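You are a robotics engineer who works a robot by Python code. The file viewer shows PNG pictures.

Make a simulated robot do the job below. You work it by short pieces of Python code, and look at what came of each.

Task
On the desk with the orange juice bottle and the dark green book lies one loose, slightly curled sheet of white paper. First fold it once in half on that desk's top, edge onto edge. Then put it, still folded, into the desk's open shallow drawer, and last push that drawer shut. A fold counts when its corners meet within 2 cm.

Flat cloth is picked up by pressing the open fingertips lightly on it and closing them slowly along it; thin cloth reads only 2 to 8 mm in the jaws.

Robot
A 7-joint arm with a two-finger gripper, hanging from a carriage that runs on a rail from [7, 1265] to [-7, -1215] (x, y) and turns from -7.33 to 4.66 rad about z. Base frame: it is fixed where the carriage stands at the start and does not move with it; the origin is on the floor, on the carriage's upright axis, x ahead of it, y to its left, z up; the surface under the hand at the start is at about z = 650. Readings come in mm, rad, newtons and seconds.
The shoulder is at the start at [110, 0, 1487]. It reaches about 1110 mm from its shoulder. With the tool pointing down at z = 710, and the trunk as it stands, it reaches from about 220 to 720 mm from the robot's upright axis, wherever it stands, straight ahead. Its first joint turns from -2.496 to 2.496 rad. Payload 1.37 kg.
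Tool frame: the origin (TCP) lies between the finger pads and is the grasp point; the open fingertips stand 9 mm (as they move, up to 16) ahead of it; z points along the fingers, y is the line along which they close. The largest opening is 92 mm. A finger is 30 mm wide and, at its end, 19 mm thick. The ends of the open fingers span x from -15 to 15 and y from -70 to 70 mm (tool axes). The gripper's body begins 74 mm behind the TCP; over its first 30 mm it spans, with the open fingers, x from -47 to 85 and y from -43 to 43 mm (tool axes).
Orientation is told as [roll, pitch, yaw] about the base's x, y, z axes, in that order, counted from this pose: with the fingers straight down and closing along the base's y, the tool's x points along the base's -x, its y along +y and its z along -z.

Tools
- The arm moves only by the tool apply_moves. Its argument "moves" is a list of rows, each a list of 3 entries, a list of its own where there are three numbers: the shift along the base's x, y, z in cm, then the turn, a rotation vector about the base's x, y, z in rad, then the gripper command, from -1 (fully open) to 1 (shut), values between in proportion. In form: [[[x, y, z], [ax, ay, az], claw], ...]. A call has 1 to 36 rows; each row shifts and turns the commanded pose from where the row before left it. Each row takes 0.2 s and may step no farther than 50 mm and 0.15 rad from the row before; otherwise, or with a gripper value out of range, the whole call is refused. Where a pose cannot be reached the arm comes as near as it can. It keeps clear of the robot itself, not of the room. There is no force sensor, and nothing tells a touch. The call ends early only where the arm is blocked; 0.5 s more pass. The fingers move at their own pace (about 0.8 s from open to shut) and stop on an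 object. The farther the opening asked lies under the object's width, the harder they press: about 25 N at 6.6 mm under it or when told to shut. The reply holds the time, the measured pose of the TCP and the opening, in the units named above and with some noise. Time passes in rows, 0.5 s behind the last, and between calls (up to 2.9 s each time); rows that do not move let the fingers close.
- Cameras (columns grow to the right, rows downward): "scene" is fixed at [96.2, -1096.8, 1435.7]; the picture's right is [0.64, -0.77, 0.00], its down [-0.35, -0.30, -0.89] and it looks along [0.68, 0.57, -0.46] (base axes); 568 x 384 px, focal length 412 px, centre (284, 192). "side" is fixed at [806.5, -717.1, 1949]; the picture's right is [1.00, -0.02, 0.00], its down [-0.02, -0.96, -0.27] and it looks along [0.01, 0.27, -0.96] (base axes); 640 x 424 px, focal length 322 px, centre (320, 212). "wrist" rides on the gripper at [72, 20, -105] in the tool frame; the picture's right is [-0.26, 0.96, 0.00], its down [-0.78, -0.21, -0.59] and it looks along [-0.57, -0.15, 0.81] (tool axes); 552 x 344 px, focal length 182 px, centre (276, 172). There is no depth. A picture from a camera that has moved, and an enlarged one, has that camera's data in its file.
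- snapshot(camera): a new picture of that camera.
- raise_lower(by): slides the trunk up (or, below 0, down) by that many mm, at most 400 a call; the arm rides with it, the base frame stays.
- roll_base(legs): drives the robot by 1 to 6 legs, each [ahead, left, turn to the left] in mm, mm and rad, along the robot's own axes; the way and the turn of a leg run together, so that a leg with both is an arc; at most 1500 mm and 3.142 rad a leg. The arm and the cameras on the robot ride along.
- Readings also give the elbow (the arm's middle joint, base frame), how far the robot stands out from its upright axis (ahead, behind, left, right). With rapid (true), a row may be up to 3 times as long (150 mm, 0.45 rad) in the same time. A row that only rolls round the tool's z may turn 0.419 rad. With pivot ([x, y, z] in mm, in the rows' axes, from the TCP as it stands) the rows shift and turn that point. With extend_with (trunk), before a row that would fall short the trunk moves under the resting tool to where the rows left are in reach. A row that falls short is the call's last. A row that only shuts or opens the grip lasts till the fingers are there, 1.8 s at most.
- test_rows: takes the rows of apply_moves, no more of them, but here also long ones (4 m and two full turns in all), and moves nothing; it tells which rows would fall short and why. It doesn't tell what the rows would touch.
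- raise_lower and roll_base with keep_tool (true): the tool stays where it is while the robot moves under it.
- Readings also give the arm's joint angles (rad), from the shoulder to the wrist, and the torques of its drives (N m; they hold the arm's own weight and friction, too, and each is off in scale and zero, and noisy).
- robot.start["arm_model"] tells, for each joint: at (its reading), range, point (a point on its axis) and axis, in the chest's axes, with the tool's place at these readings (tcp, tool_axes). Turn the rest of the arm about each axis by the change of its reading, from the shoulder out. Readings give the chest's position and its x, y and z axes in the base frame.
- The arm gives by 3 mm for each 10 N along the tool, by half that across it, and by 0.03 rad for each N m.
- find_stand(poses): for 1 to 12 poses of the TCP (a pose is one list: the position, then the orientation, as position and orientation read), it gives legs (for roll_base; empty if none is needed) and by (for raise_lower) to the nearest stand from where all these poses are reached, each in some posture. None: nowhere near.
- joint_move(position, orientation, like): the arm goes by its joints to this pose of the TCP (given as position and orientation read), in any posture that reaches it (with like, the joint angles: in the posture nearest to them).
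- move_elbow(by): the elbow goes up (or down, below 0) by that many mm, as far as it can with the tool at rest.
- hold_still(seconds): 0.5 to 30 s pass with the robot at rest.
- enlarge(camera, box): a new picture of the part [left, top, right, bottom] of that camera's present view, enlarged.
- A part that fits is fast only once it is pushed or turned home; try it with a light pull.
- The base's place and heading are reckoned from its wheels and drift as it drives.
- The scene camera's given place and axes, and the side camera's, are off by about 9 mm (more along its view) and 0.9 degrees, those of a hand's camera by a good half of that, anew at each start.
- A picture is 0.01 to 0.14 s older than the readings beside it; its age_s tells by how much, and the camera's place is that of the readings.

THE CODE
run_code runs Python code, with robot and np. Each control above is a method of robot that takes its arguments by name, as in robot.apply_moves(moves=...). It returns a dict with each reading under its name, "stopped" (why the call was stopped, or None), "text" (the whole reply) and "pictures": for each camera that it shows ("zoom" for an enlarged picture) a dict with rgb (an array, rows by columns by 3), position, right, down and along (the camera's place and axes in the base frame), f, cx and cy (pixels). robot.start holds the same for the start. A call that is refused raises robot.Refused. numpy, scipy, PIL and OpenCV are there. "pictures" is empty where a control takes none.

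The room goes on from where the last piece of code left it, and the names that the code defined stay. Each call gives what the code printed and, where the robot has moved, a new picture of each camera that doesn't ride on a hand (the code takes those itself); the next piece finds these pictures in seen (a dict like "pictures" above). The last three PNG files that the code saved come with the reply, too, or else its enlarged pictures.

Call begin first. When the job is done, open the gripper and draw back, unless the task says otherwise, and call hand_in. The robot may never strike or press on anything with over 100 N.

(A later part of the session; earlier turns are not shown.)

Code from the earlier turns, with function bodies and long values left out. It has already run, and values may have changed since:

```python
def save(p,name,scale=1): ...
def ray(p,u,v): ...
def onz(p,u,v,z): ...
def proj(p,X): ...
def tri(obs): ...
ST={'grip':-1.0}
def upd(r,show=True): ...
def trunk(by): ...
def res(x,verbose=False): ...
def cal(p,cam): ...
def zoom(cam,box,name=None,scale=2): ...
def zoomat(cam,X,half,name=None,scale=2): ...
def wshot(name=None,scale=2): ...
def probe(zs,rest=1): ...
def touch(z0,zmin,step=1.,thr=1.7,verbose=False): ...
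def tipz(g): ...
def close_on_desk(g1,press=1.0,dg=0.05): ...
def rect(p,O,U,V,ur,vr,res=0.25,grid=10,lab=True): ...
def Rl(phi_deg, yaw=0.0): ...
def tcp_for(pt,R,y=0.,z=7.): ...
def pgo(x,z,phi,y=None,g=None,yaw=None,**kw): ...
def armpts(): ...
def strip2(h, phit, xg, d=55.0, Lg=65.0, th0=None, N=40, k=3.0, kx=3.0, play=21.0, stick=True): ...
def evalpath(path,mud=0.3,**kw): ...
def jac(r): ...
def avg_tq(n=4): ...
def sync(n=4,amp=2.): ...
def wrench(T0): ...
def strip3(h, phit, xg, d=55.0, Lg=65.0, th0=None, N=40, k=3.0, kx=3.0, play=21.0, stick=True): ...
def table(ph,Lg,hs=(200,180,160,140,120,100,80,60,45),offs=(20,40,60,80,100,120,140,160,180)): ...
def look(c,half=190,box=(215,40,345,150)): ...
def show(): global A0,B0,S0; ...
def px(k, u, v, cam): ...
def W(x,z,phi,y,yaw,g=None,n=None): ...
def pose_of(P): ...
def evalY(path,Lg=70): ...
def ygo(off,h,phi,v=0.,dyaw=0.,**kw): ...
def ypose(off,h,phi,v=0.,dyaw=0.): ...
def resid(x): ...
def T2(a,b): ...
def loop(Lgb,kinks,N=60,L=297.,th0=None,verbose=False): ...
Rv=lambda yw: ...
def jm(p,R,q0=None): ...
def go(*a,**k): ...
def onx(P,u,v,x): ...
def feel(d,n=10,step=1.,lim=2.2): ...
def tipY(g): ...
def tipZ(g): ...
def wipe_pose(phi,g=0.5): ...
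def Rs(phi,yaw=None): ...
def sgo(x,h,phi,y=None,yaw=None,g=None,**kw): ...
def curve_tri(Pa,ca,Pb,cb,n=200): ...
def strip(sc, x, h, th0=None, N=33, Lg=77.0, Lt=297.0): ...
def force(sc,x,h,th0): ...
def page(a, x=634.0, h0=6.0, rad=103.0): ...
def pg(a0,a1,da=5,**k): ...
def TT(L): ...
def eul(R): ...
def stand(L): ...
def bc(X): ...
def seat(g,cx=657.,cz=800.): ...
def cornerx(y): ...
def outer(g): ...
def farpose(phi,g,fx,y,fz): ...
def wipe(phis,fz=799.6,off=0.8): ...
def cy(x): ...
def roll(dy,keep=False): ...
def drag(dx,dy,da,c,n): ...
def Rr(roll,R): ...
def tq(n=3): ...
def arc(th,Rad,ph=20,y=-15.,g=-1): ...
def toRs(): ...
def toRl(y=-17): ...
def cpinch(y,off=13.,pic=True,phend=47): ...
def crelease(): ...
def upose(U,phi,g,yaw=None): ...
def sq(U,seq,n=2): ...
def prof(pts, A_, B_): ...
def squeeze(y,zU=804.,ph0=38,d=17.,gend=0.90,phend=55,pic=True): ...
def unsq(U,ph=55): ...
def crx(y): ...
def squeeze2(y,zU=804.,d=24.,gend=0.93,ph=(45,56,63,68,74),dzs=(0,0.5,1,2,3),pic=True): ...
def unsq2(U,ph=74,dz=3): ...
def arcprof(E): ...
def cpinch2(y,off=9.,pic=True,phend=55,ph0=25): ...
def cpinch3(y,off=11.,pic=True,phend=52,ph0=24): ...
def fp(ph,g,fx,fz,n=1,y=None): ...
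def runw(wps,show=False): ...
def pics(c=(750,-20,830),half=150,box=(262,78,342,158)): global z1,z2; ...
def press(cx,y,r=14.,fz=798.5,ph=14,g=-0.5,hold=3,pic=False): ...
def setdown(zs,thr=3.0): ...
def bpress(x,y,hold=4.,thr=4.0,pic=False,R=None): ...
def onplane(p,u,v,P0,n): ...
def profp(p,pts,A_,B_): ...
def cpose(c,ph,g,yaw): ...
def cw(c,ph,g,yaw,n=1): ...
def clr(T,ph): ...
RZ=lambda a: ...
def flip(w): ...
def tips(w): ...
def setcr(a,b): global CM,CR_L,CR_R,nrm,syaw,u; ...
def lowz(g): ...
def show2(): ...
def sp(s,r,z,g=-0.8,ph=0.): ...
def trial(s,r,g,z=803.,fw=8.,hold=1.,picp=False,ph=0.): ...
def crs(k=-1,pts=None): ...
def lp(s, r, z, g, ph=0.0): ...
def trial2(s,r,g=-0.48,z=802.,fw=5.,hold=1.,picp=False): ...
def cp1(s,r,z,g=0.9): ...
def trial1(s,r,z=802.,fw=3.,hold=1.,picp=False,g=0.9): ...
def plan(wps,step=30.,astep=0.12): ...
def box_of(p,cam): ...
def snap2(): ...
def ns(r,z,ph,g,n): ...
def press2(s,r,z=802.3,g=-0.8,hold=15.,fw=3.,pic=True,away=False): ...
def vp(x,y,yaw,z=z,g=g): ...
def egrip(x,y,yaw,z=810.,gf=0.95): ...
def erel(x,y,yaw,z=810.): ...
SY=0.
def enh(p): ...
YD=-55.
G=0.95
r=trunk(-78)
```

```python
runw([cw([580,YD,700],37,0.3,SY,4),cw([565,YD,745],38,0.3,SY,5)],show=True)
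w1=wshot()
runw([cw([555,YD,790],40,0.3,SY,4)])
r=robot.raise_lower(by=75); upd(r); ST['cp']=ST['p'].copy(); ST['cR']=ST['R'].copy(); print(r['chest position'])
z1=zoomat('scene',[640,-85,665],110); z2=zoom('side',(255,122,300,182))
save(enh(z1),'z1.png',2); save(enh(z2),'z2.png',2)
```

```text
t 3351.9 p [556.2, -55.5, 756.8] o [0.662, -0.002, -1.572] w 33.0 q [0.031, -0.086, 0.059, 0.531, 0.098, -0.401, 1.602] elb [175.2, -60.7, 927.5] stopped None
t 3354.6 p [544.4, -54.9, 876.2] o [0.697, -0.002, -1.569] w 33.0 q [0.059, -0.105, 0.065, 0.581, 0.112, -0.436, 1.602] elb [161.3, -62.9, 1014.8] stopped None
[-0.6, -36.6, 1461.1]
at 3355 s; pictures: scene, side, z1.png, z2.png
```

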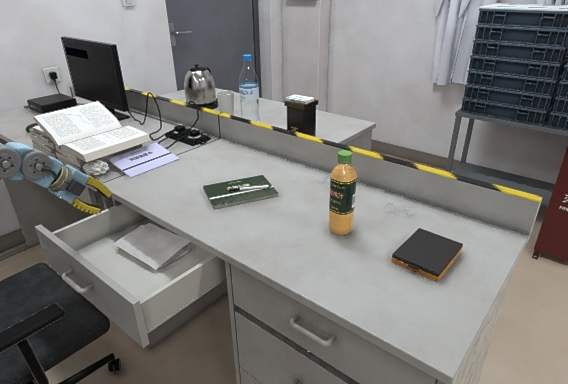

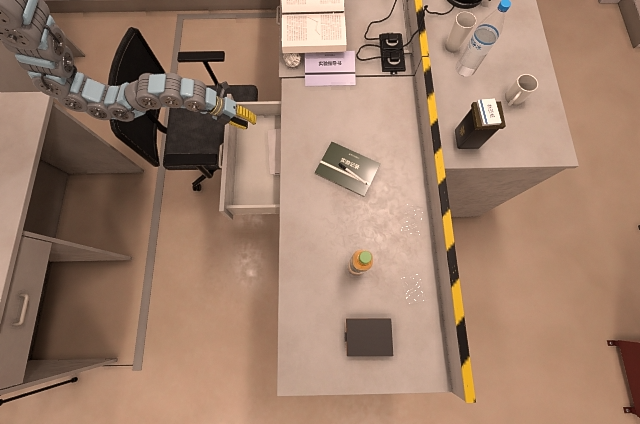

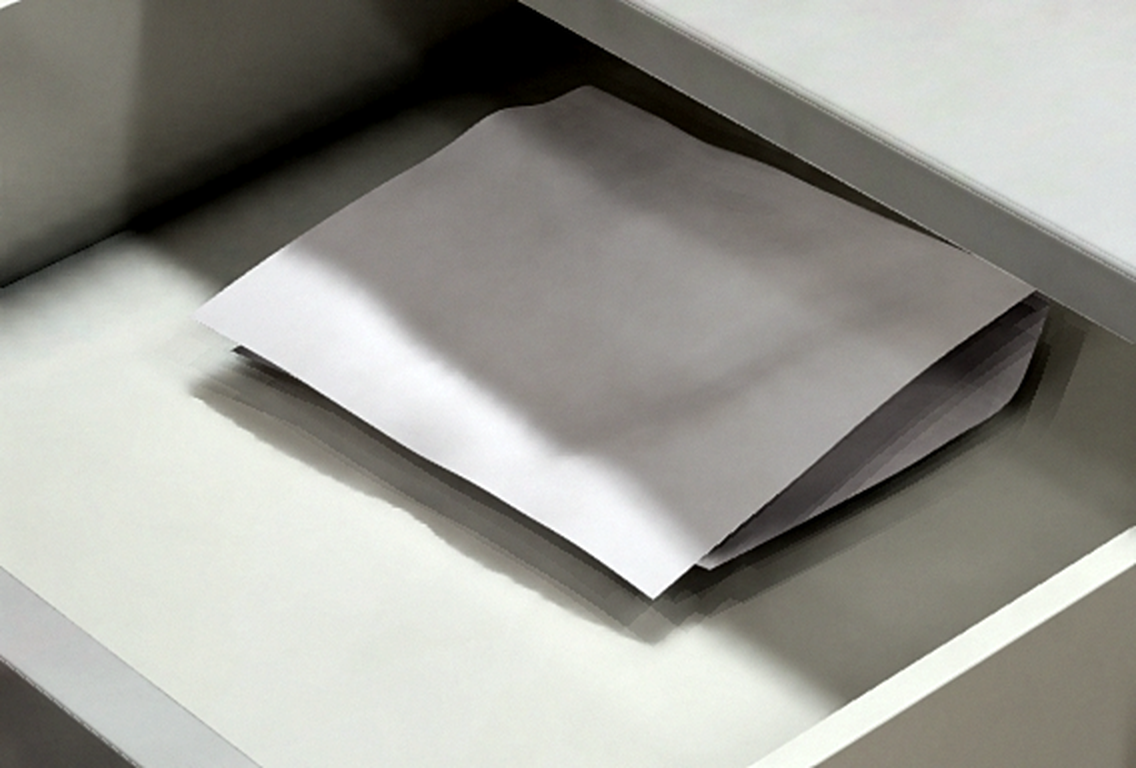

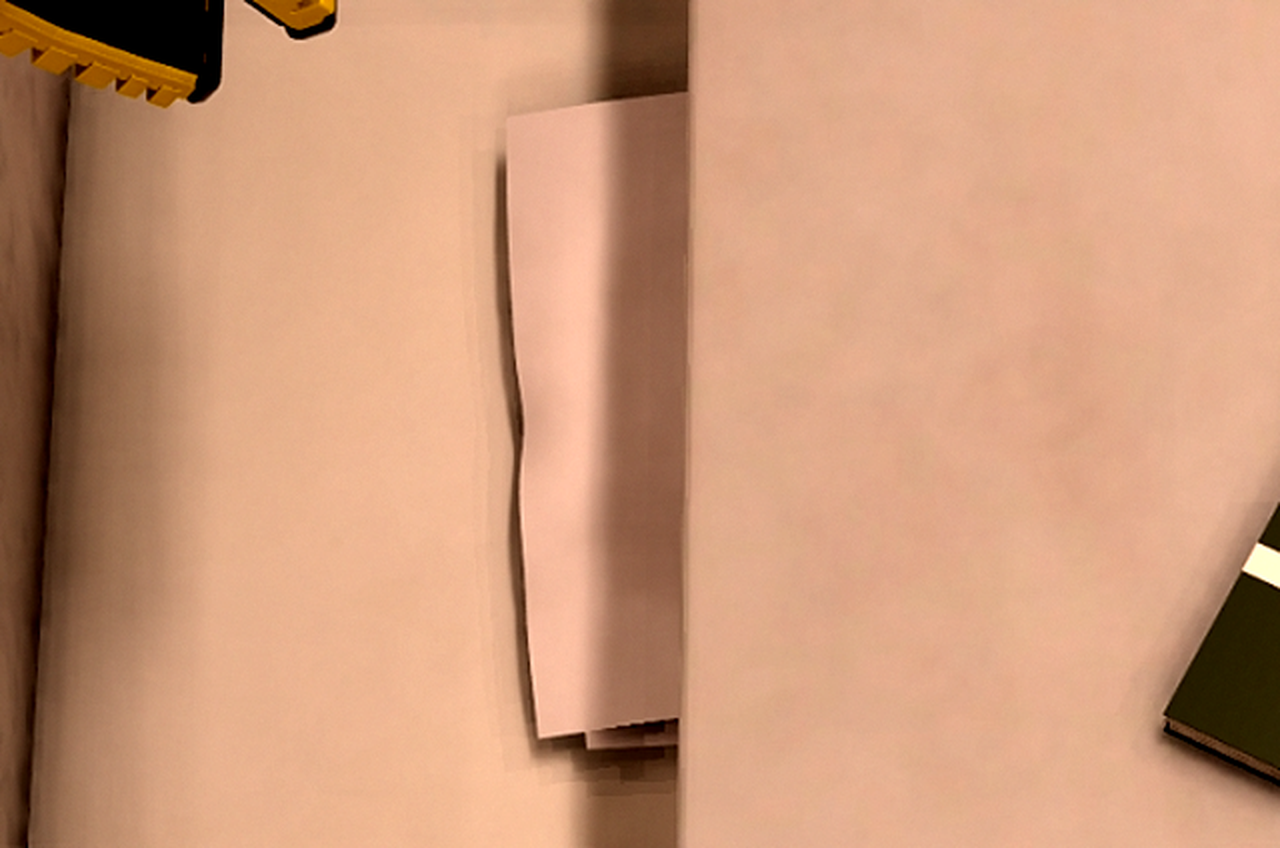

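```python
print(TT([((653,599),(538,739)),((710,570),(587,749))]))
```

```text
[[ 599.5 -181.7  660.9    0. ]
 [ 614.9 -186.4  663.5    0. ]]
[[ 599.5 -181.7  660.9]
 [ 614.9 -186.4  663.5]]
at 3355 s; pictures: none, as the robot has not moved
```

```python
s=robot.snapshot(camera='scene')['pictures']['scene']['rgb']
from PIL import Image
Image.fromarray(s).resize((1136,768),Image.LANCZOS).save('a.png')
s=robot.snapshot(camera='side')['pictures']['side']['rgb']
Image.fromarray(s).resize((1280,848),Image.LANCZOS).save('b.png')
w=wshot()
print(type(w))
Image.fromarray(w['rgb'] if isinstance(w,dict) else np.array(w)).resize((1104,688),Image.LANCZOS).save('c.png')
```

```text
<class 'dict'>
at 3355 s; pictures: a.png, b.png, c.png
```

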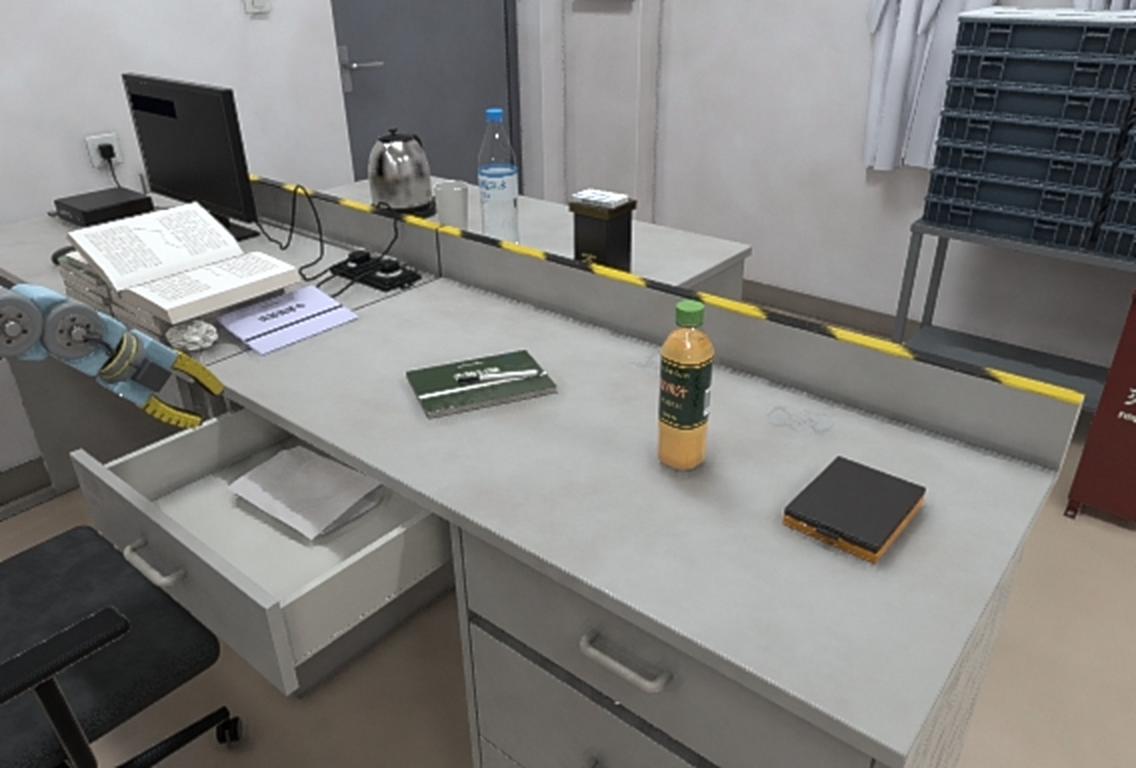

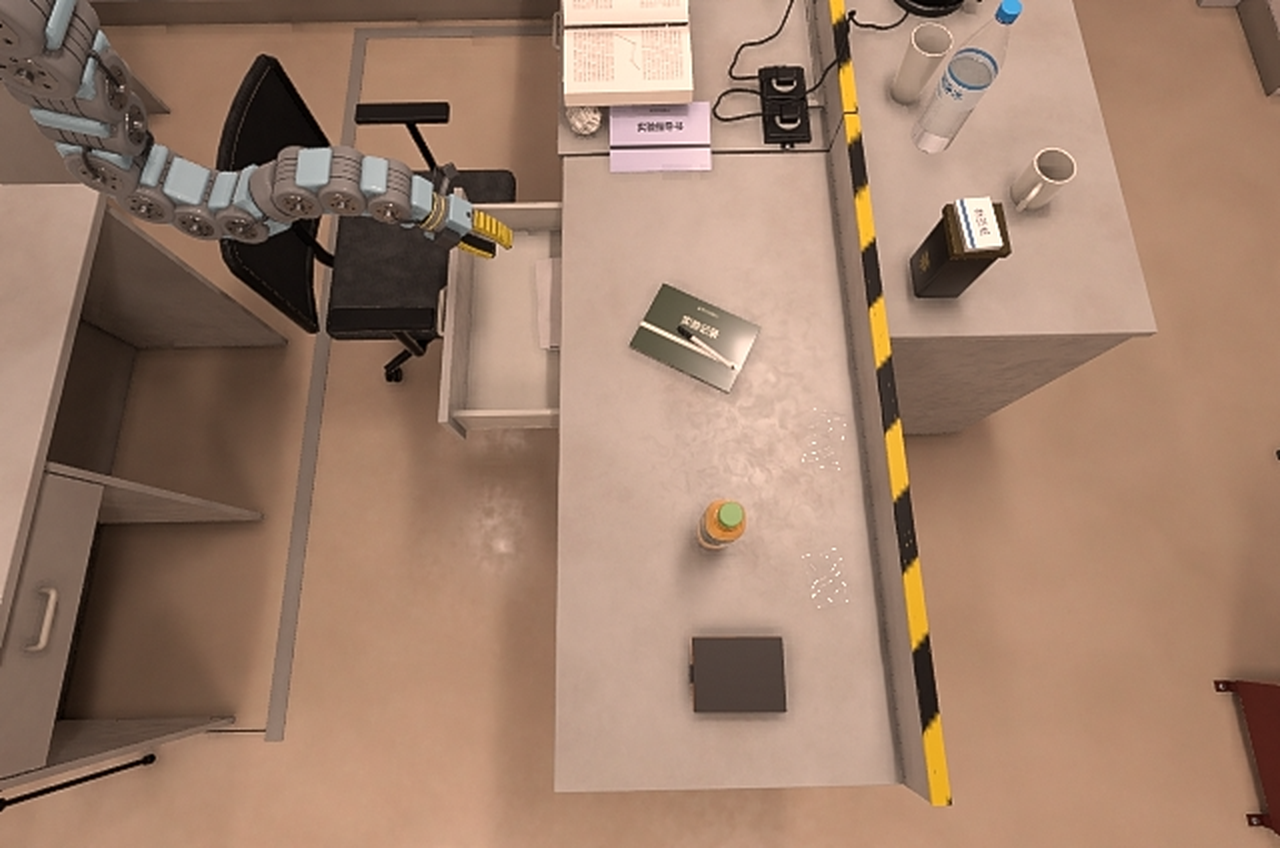

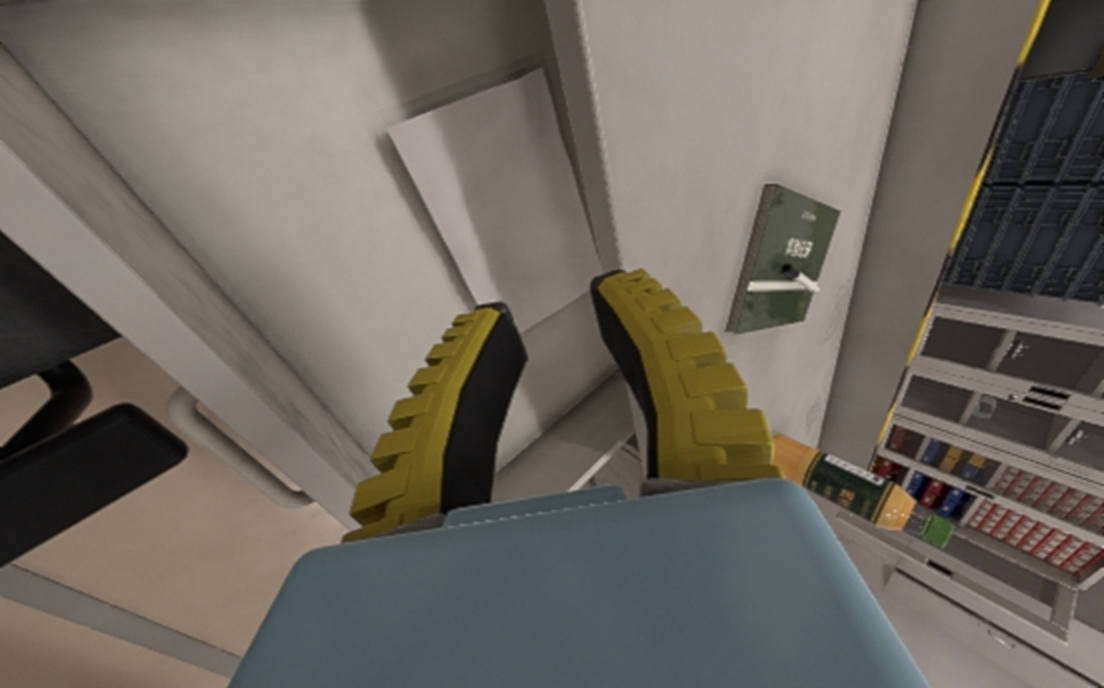

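```python
z1=zoomat('scene',[640,-70,665],110,'z1.png'); z2=zoom('side',(245,118,325,188),'z2.png')
z3=zoomat('scene',[600,20,665],45,'z3.png')
print(z1['rgb'].shape,z2['rgb'].shape,z3['rgb'].shape)
```

```text
(384, 568, 3) (424, 640, 3) (384, 568, 3)
at 3355 s; pictures: z1.png, z2.png, z3.png
```

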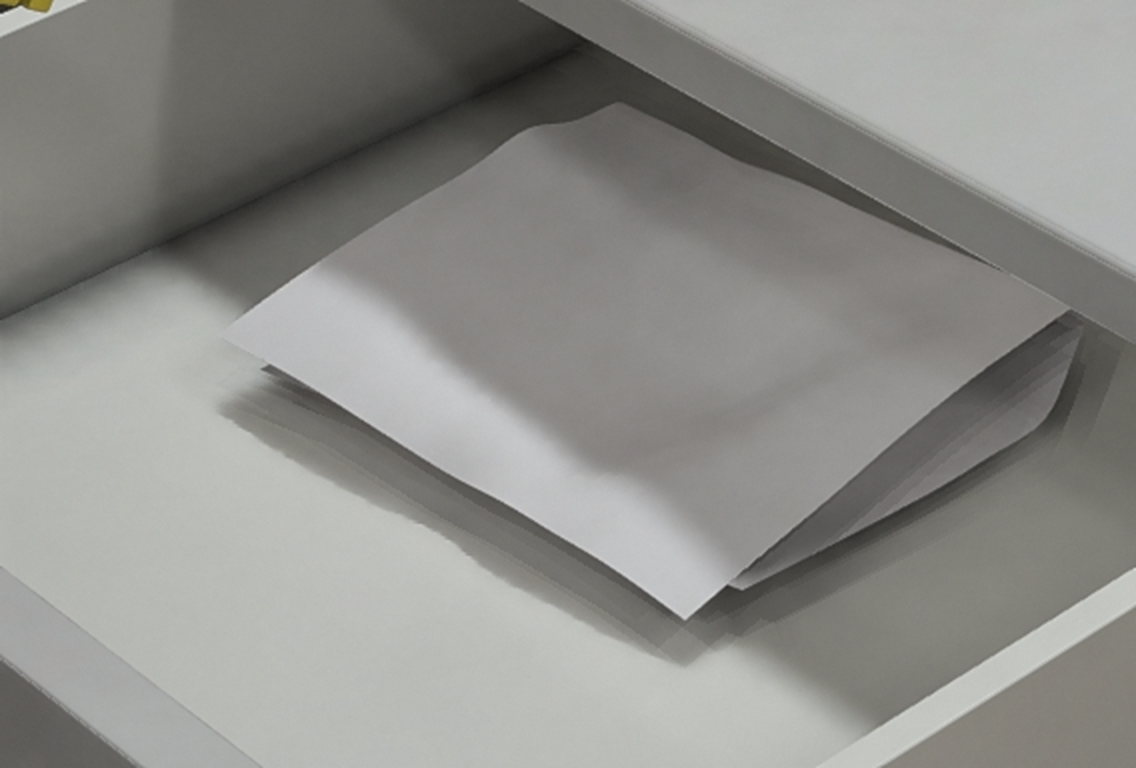

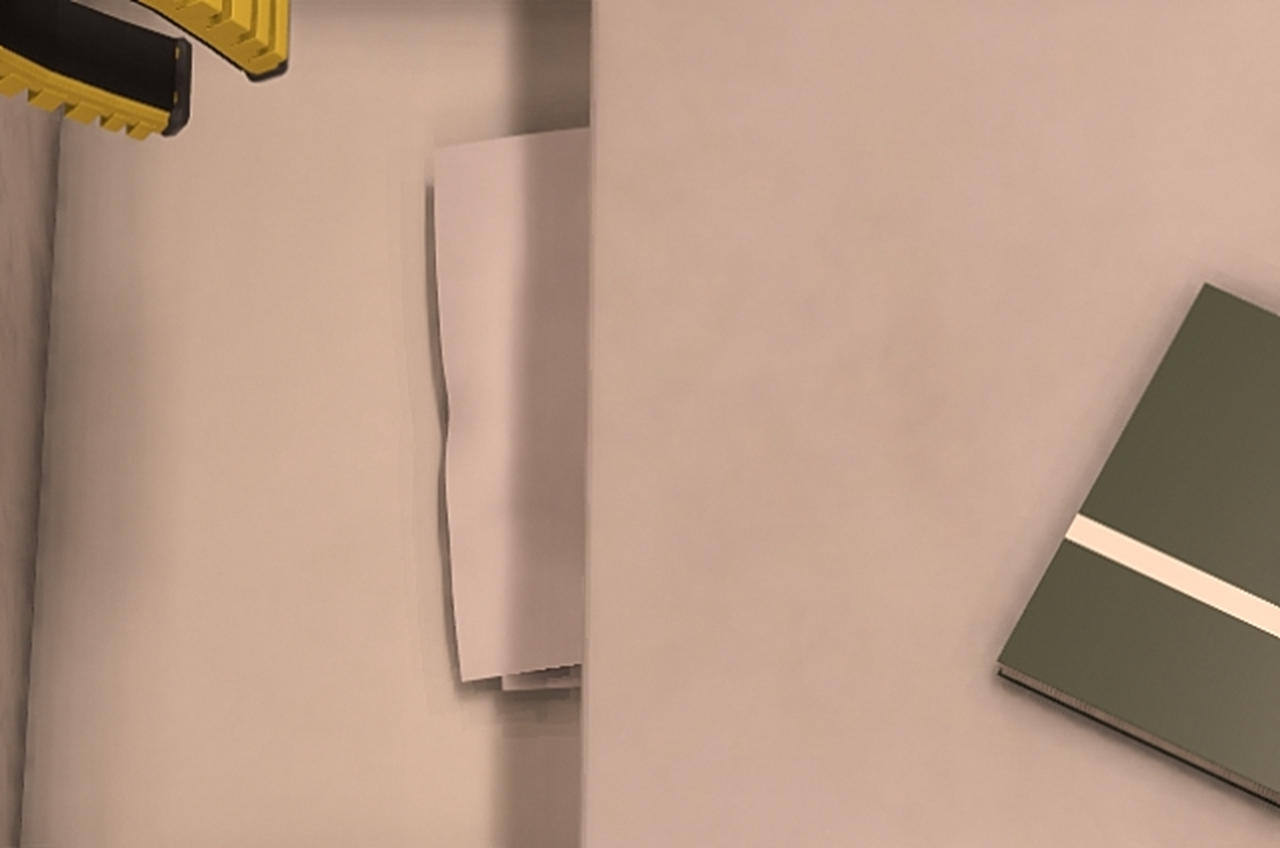

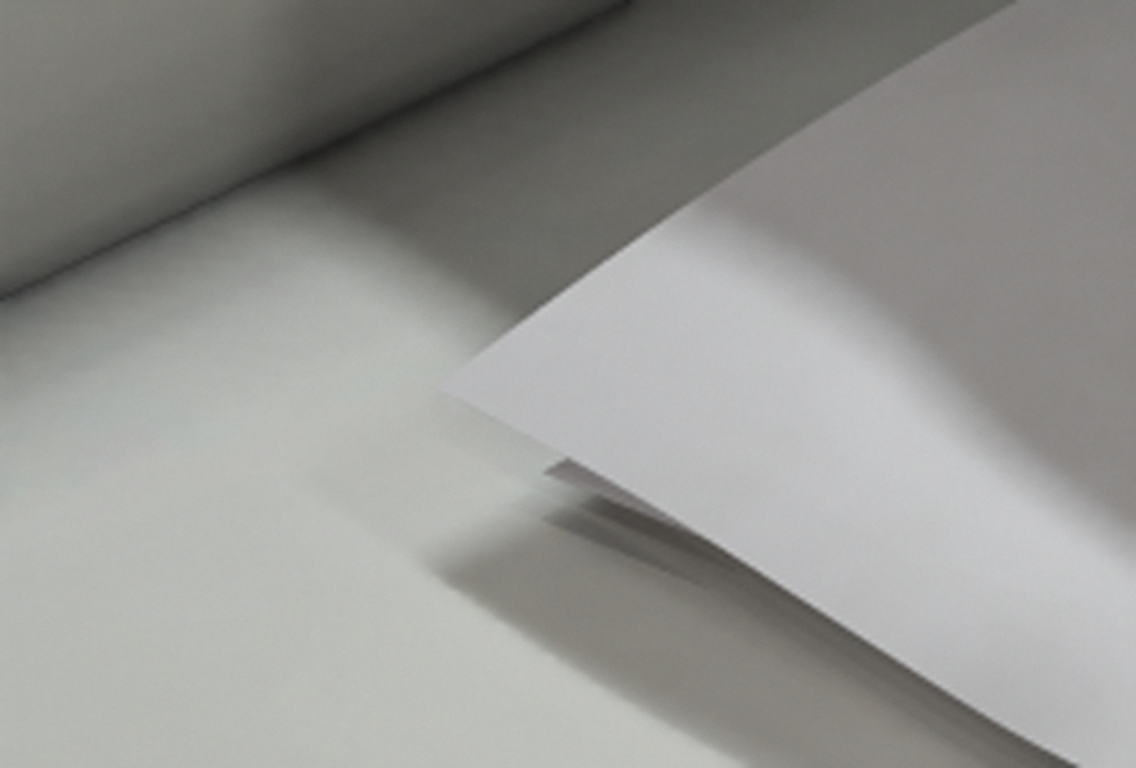

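```python
P=TT([((222,333),(435,148)),((685,620),(461,682)),((743,589),(503,690))])
print('right gap',np.linalg.norm(P[1]-P[2]))
```

```text
[[ 588.2   25.1  670.1    1.4]
 [ 599.3 -181.8  661.     0.4]
 [ 614.8 -186.6  664.2    0.4]]
right gap 16.538742394752997
at 3355 s; pictures: none, as the robot has not moved
```

```python
LT=onz(z3,441/2,391/2,670.1); print(LT)
for z in (651,654,657,660,663,666):
    X=onz(z3,543/2,474/2,z); print(z,X.round(1),np.linalg.norm(X-LT).round(1),np.linalg.norm(X-P[2]).round(1))
print('top edge length',np.linalg.norm(P[0]-P[1]))
```

```text
[586.709  22.982 670.1  ]
651 [597.4  26.1 651. ] 22.1 213.8
654 [595.5  21.7 654. ] 18.4 209.5
657 [593.5  17.4 657. ] 15.8 205.2
660 [591.6  13.1 660. ] 15.0 201.1
663 [589.6   8.8 663. ] 16.2 197.0
666 [587.7   4.4 666. ] 19.0 193.0
top edge length 207.39727577767263
at 3355 s; pictures: none, as the robot has not moved
```

```python
sync()
print(ST['p'],ST['g'] if 'g' in ST else None)
go([545,110,876],Rl(40),0.3,n=8)
go([545,110,835],Rl(40),0.3,n=4)
w=wshot('w.png')
c=proj(w,[592,22,662]); print(c,w['position'])
wz=zoom('wrist',(c[0]-46,c[1]-29,c[0]+46,c[1]+29),'wz.png')
```

```text
sync [ 0.375 -0.8    0.425] [0.476 0.367 0.74 ] [ 0.    -0.002  0.   ]
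[544.3 -55.4 877.8] None
t 3358.8 p [543.2, 111.4, 878.4] o [0.695, 0.001, -1.573] w 33.0 q [-0.511, -0.066, -0.093, 0.555, -0.45, -0.452, 1.932] elb [173.9, 40.1, 1019.3] stopped None
t 3360.1 p [543.7, 112.4, 835.6] o [0.695, 0.001, -1.572] w 33.0 q [-0.473, -0.066, -0.091, 0.513, -0.445, -0.4, 1.97] elb [164.8, 37.3, 1003.3] stopped None
[251.256 167.136] [490.94  185.148 929.249]
at 3360 s; pictures: scene, side, w.png, wz.png
```

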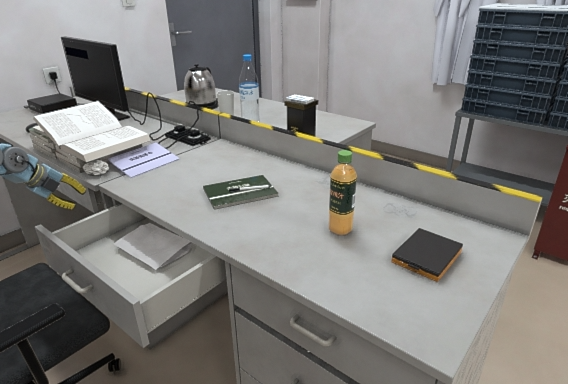

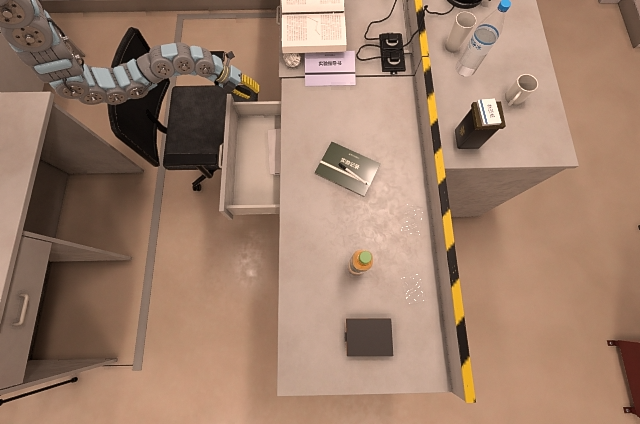

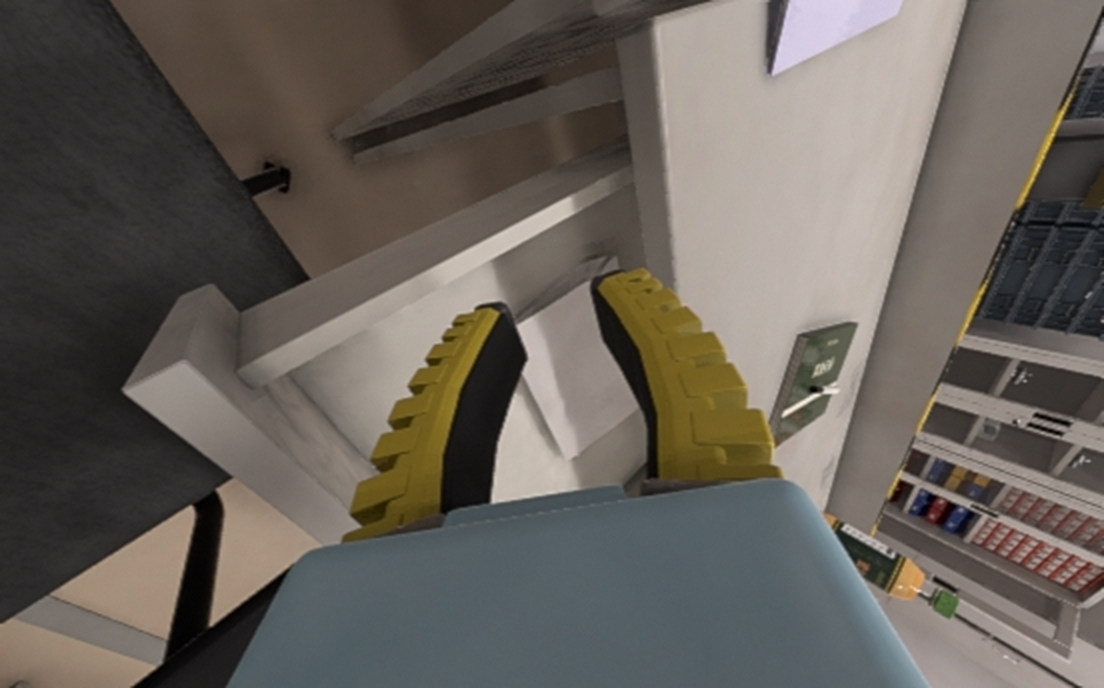

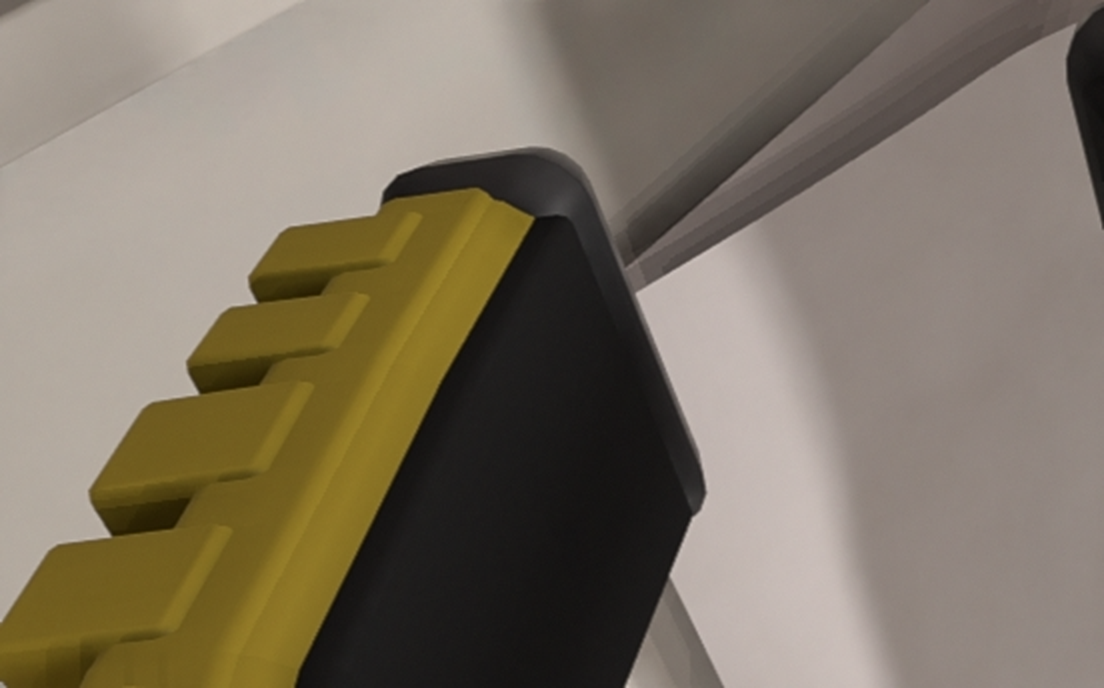

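```python
go([545,110,845],Rl(40),-0.6,n=5)
w=wshot()
c=proj(w,[592,22,662]); print(c,w['position'])
wz=zoom('wrist',(c[0]-46,c[1]-29,c[0]+46,c[1]+29),'wz.png')
```

```text
t 3361.5 p [544.7, 110.2, 844.4] o [0.695, 0.002, -1.573] w 74.2 q [-0.478, -0.066, -0.091, 0.522, -0.442, -0.412, 1.958] elb [169.8, 33.1, 1003.7] stopped None
[247.591 165.329] [491.642 184.444 941.755]
at 3361 s; pictures: scene, side, wz.png
```

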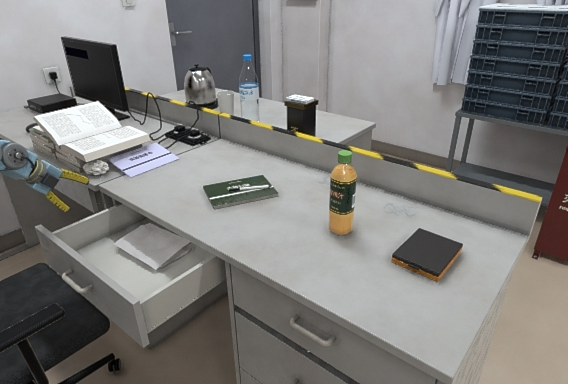

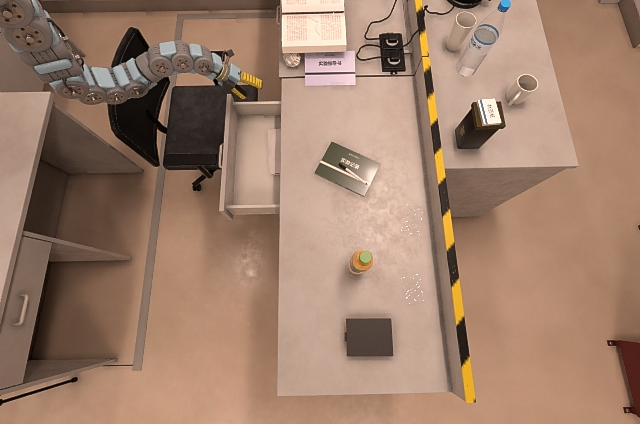

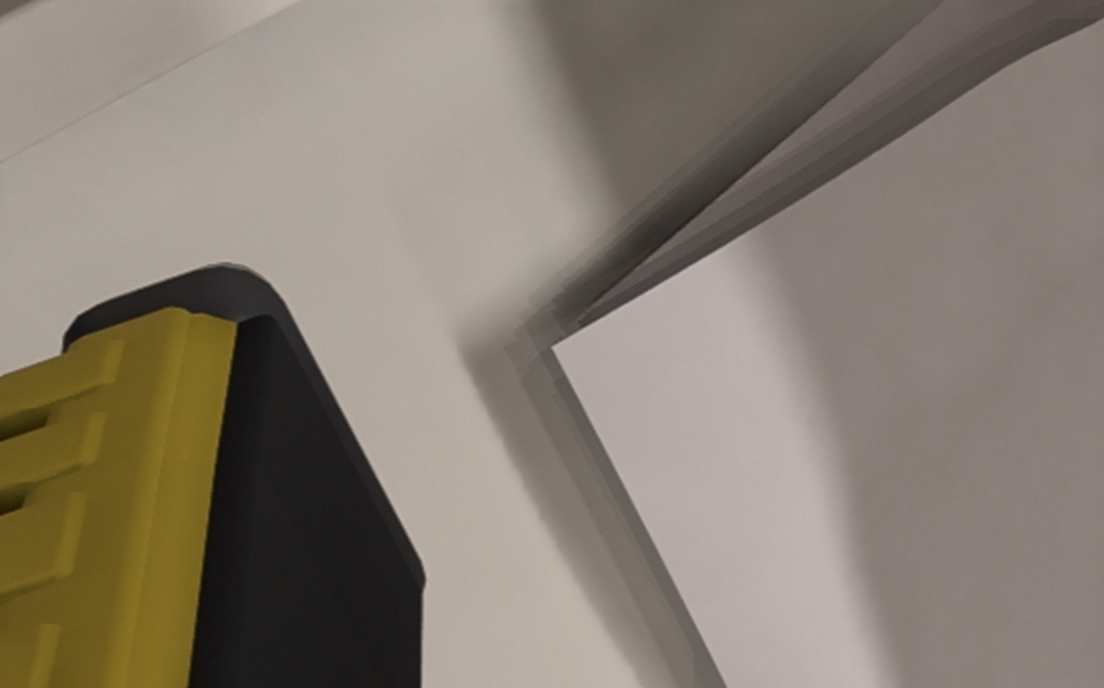

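```python
a=tri([(z3,441/2,391/2),(wz,552/2,346/2)]); b=tri([(z3,543/2,474/2),(wz,578/2,318/2)])
print(a,b,np.linalg.norm(a[0]-b[0]))
im=wz['rgb'][130:200,245:335].astype(float); im=(im-im.min())/(im.max()-im.min())
Image.fromarray((255*im**0.7).astype(np.uint8)).resize((900,700),Image.BICUBIC).save('c.png')
```

```text
(array([588.7,  25.8, 668.5]), array([0.8, 0.8])) (array([597.4,  20.6, 655.6]), array([2.6, 2.6])) 16.405486887014302
at 3361 s; pictures: c.png
```

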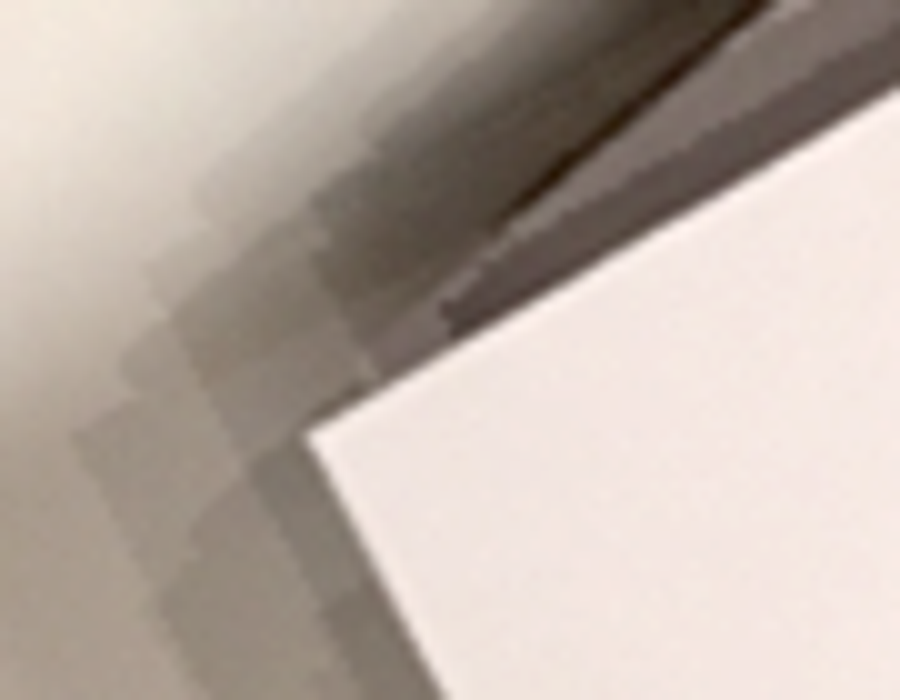

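```python
go([545,110,880],Rl(40),0.3,n=4)
go([520,-60,900],Rl(40),0.3,n=8)
z1=zoom('scene',(0,190,270,372),'z1.png'); z2=zoom('side',(140,85,340,225),'z2.png')
w=wshot('w.png')
```

```text
t 3362.7 p [544.6, 111.6, 880.7] o [0.696, 0.006, -1.568] w 33.1 q [-0.511, -0.066, -0.082, 0.559, -0.431, -0.457, 1.934] elb [170.1, 33.6, 1016.4] stopped None
t 3364.7 p [520.1, -58.4, 900.3] o [0.695, 0.005, -1.566] w 33.1 q [0.112, -0.127, 0.026, 0.62, 0.105, -0.468, 1.513] elb [143.7, -47.1, 1022.5] stopped None
at 3365 s; pictures: scene, side, z1.png, z2.png, w.png
```

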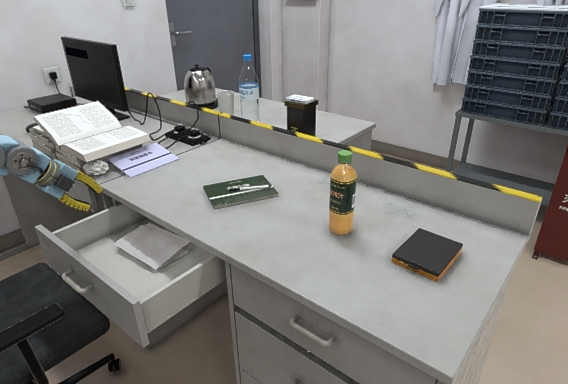

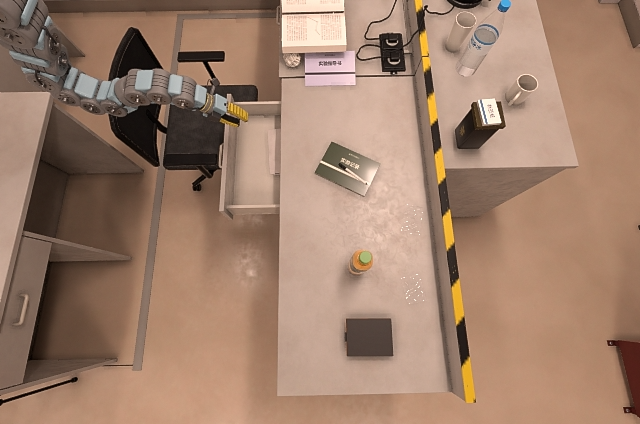

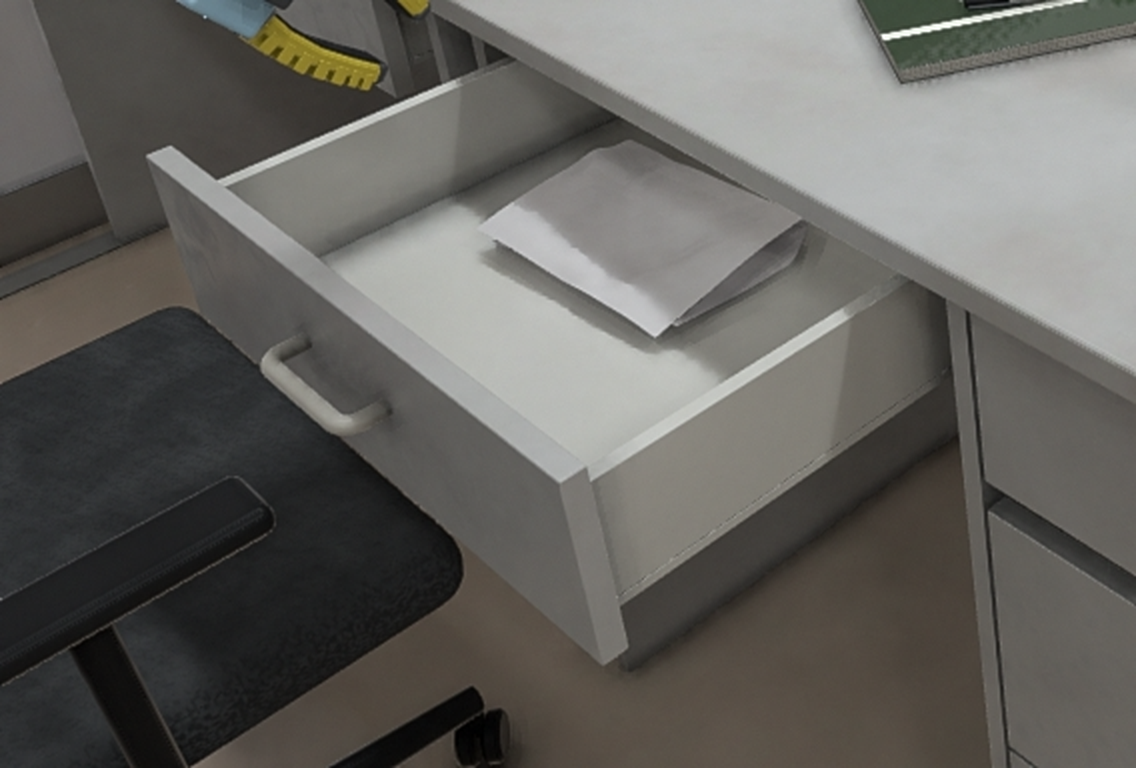

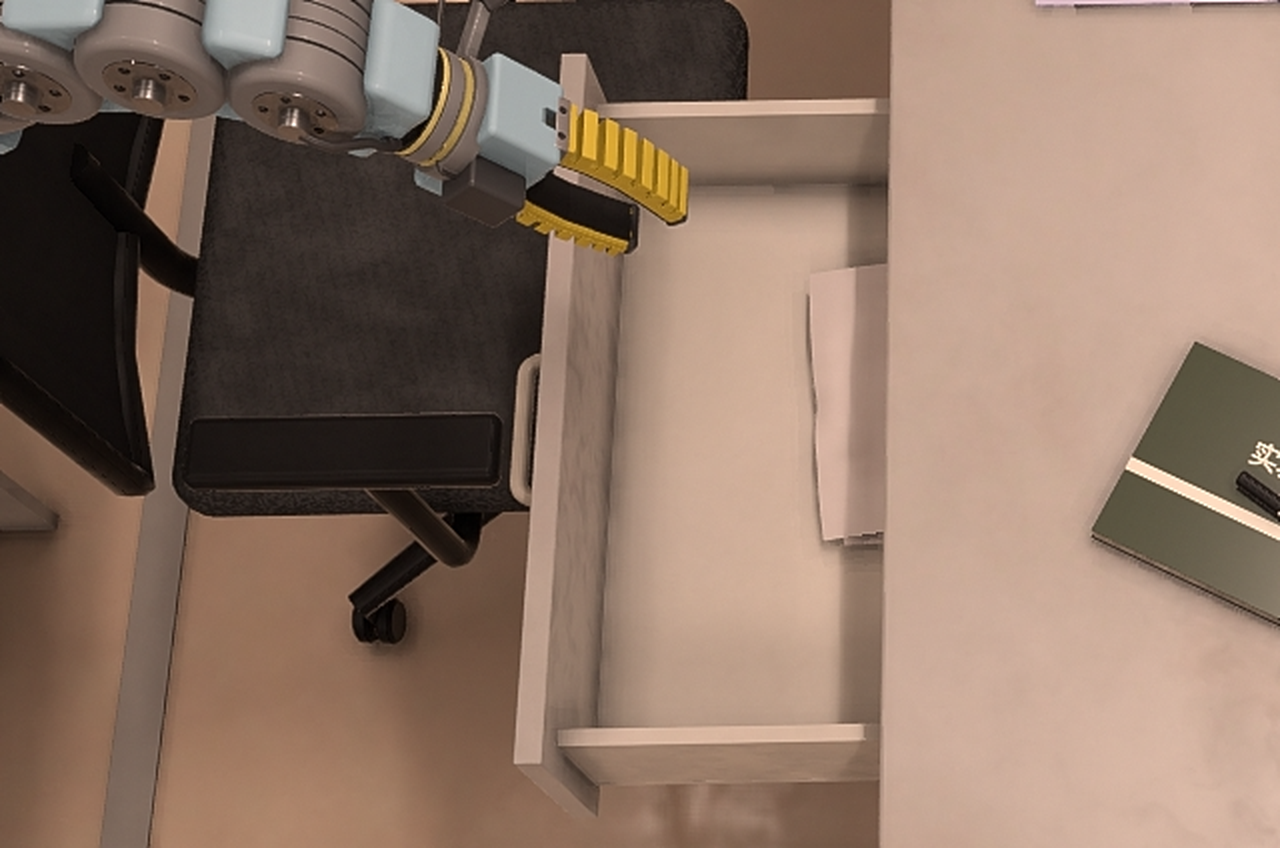

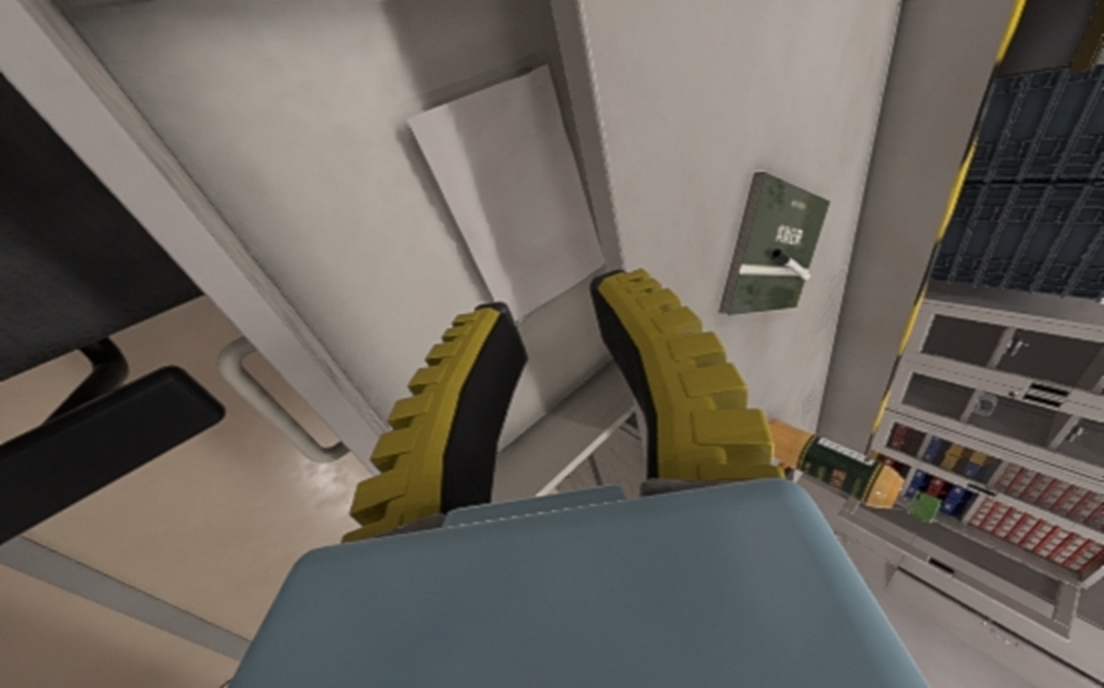

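```python
P=TT([((148,157),(562,55)),((560,483),(514,763)),((585,467),(539,763)),((627,649),(598,813)),((268,366),(524,364)),((342,428),(521,494)),((237,478),(497,417)),((268,512),(497,482))])
# pedestal drawer 1 lower-left corner, on z=panel bottom
for z in (625,630,635,640): print(z,onz(z1,986/2,482/2,z).round(1), onz(z1,603/2,666/2,z).round(1))
wz=zoom('wrist',(255,180,345,255),'wz.png')
```

```text
[[ 426.5  146.2  767.1    0.8]
 [ 423.4 -371.8  767.1    0.8]
 [ 439.  -372.   767.2    0.2]
 [ 439.5 -369.1  625.7    1.8]
 [ 395.1  -63.1  707.4    3.6]
 [ 396.8 -160.2  707.2    0.8]
 [ 356.2  -71.6  645.2    1. ]
 [ 356.3 -120.3  644.3    5.6]]
625 [ 668.5 -435.2  625. ] [ 424.2 -369.2  625. ]
630 [ 665.  -439.2  630. ] [ 422.2 -373.7  630. ]
635 [ 661.4 -443.3  635. ] [ 420.2 -378.2  635. ]
640 [ 657.8 -447.4  640. ] [ 418.1 -382.7  640. ]
at 3365 s; pictures: wz.png
```

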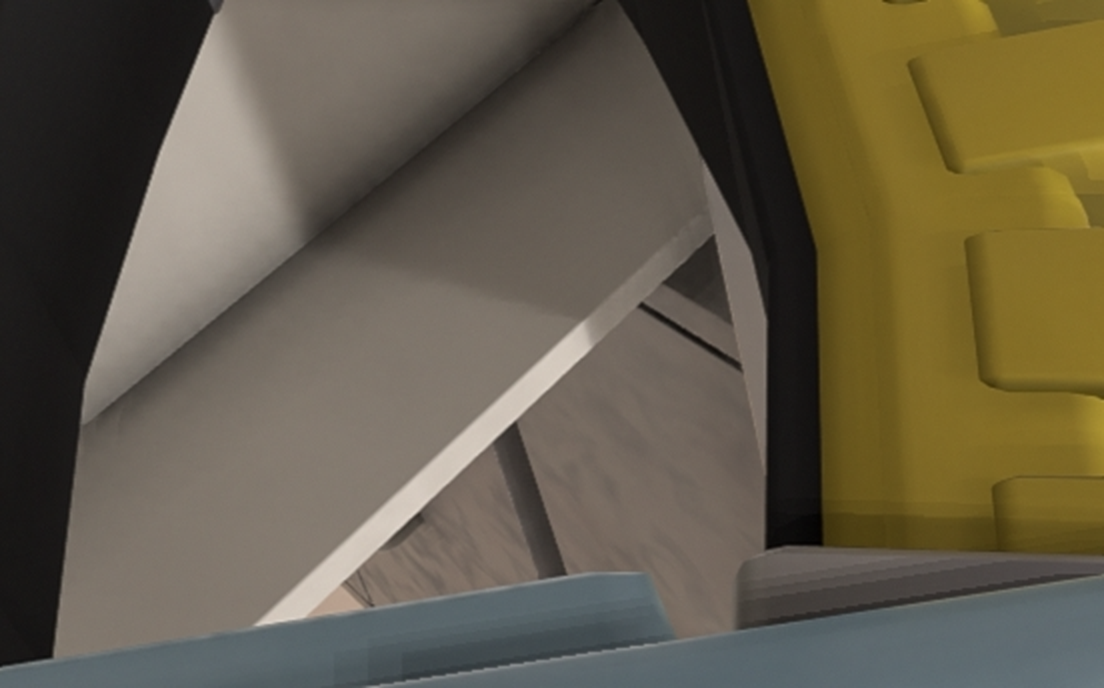

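```python
def vline(o1):
    M=[];b=[]
    for p,u,v in o1:
        o,d=ray(p,u/2,v/2); n=np.array([d[1],-d[0]]); n/=np.linalg.norm(n); M.append(n); b.append(n@o[:2])
    return np.linalg.lstsq(np.array(M),np.array(b),rcond=None)[0]
print(vline([(z1,968,315),(z1,986,482),(wz,642,305),(wz,742,371)]))
print([ (g,tipY(g),tipZ(g),outer(g)) for g in (0.6,0.8,0.9,1.0)])
am=robot.start['arm_model']; print(am)
r=robot.hold_still(seconds=0.5); print(r['text'])
```

```text
[ 689.066 -410.182]
[(0.6, 10.666666666666668, 11.666666666666668, (20.8, 14.46)), (0.8, 6.0, 10.0, (15.399999999999999, 13.38)), (0.9, 3.0, 8.75, (12.7, 12.84)), (1.0, 0.0, 7.5, (10.0, 12.3))]
{'at': [-0.18151, 0.13579, 0.62518, 0.47822, 1.41162, -0.68661, 0.55083], 'range': [[-2.46091, 2.46091], [-0.41888, 0.64577], [-0.62832, 0.62832], [-0.29671, 0.64577], [-2.86234, 2.86234], [-0.68068, 0.68068], [-3.00197, 3.00197]], 'point': [[110.0, 0.0, 85.0], [137.1, 5.0, -133.2], [192.4, -25.5, -246.6], [384.1, -161.3, -236.6], [435.4, -129.9, -204.5], [575.1, -44.2, -242.0], [575.1, -44.2, -302.0]], 'axis': [[0.0, 0.0, -1.0], [0.5416, -2.9507, 0.0], [-1.8062, -0.3315, -0.7923], [-1.2518, -1.5108, 3.4858], [0.7523, 0.4615, 0.4702], [1.5685, -2.5573, 0.0006], [0.0004, 0.0, -1.0]], 'slides': [False, False, False, False, False, False, False], 'tcp': [575.2, -44.2, -455.0], 'tool_axes': [[-1.0, 0.0006, -0.0004], [0.0006, 1.0, 0.0], [0.0004, 0.0, -1.0]]}
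time: 3365.2
position: [519.9, -58.5, 900.2]
orientation: [0.694, 0.003, -1.571]
width: 33.1
joint angles: [0.11, -0.127, 0.026, 0.62, 0.101, -0.468, 1.515]
joint torques: [-0.25, 7.24, -0.82, 5.28, -0.02, 0.7, -0.02]
elbow: [143.7, -47.1, 1022.5]
trunk travel left (down, up): [-380.0, 201.0]
robot x, y, heading: [-1.7, -37.9, -0.003]
stands out: [555.0, 140.0, 100.0, 123.0]
chest position: [0.7, -36.7, 1462.1]
chest axes: [[1.0, -0.0019, 0.0], [0.0019, 1.0, 0.0], [0.0, 0.0, 1.0]]
at 3365 s; pictures: scene, side
```

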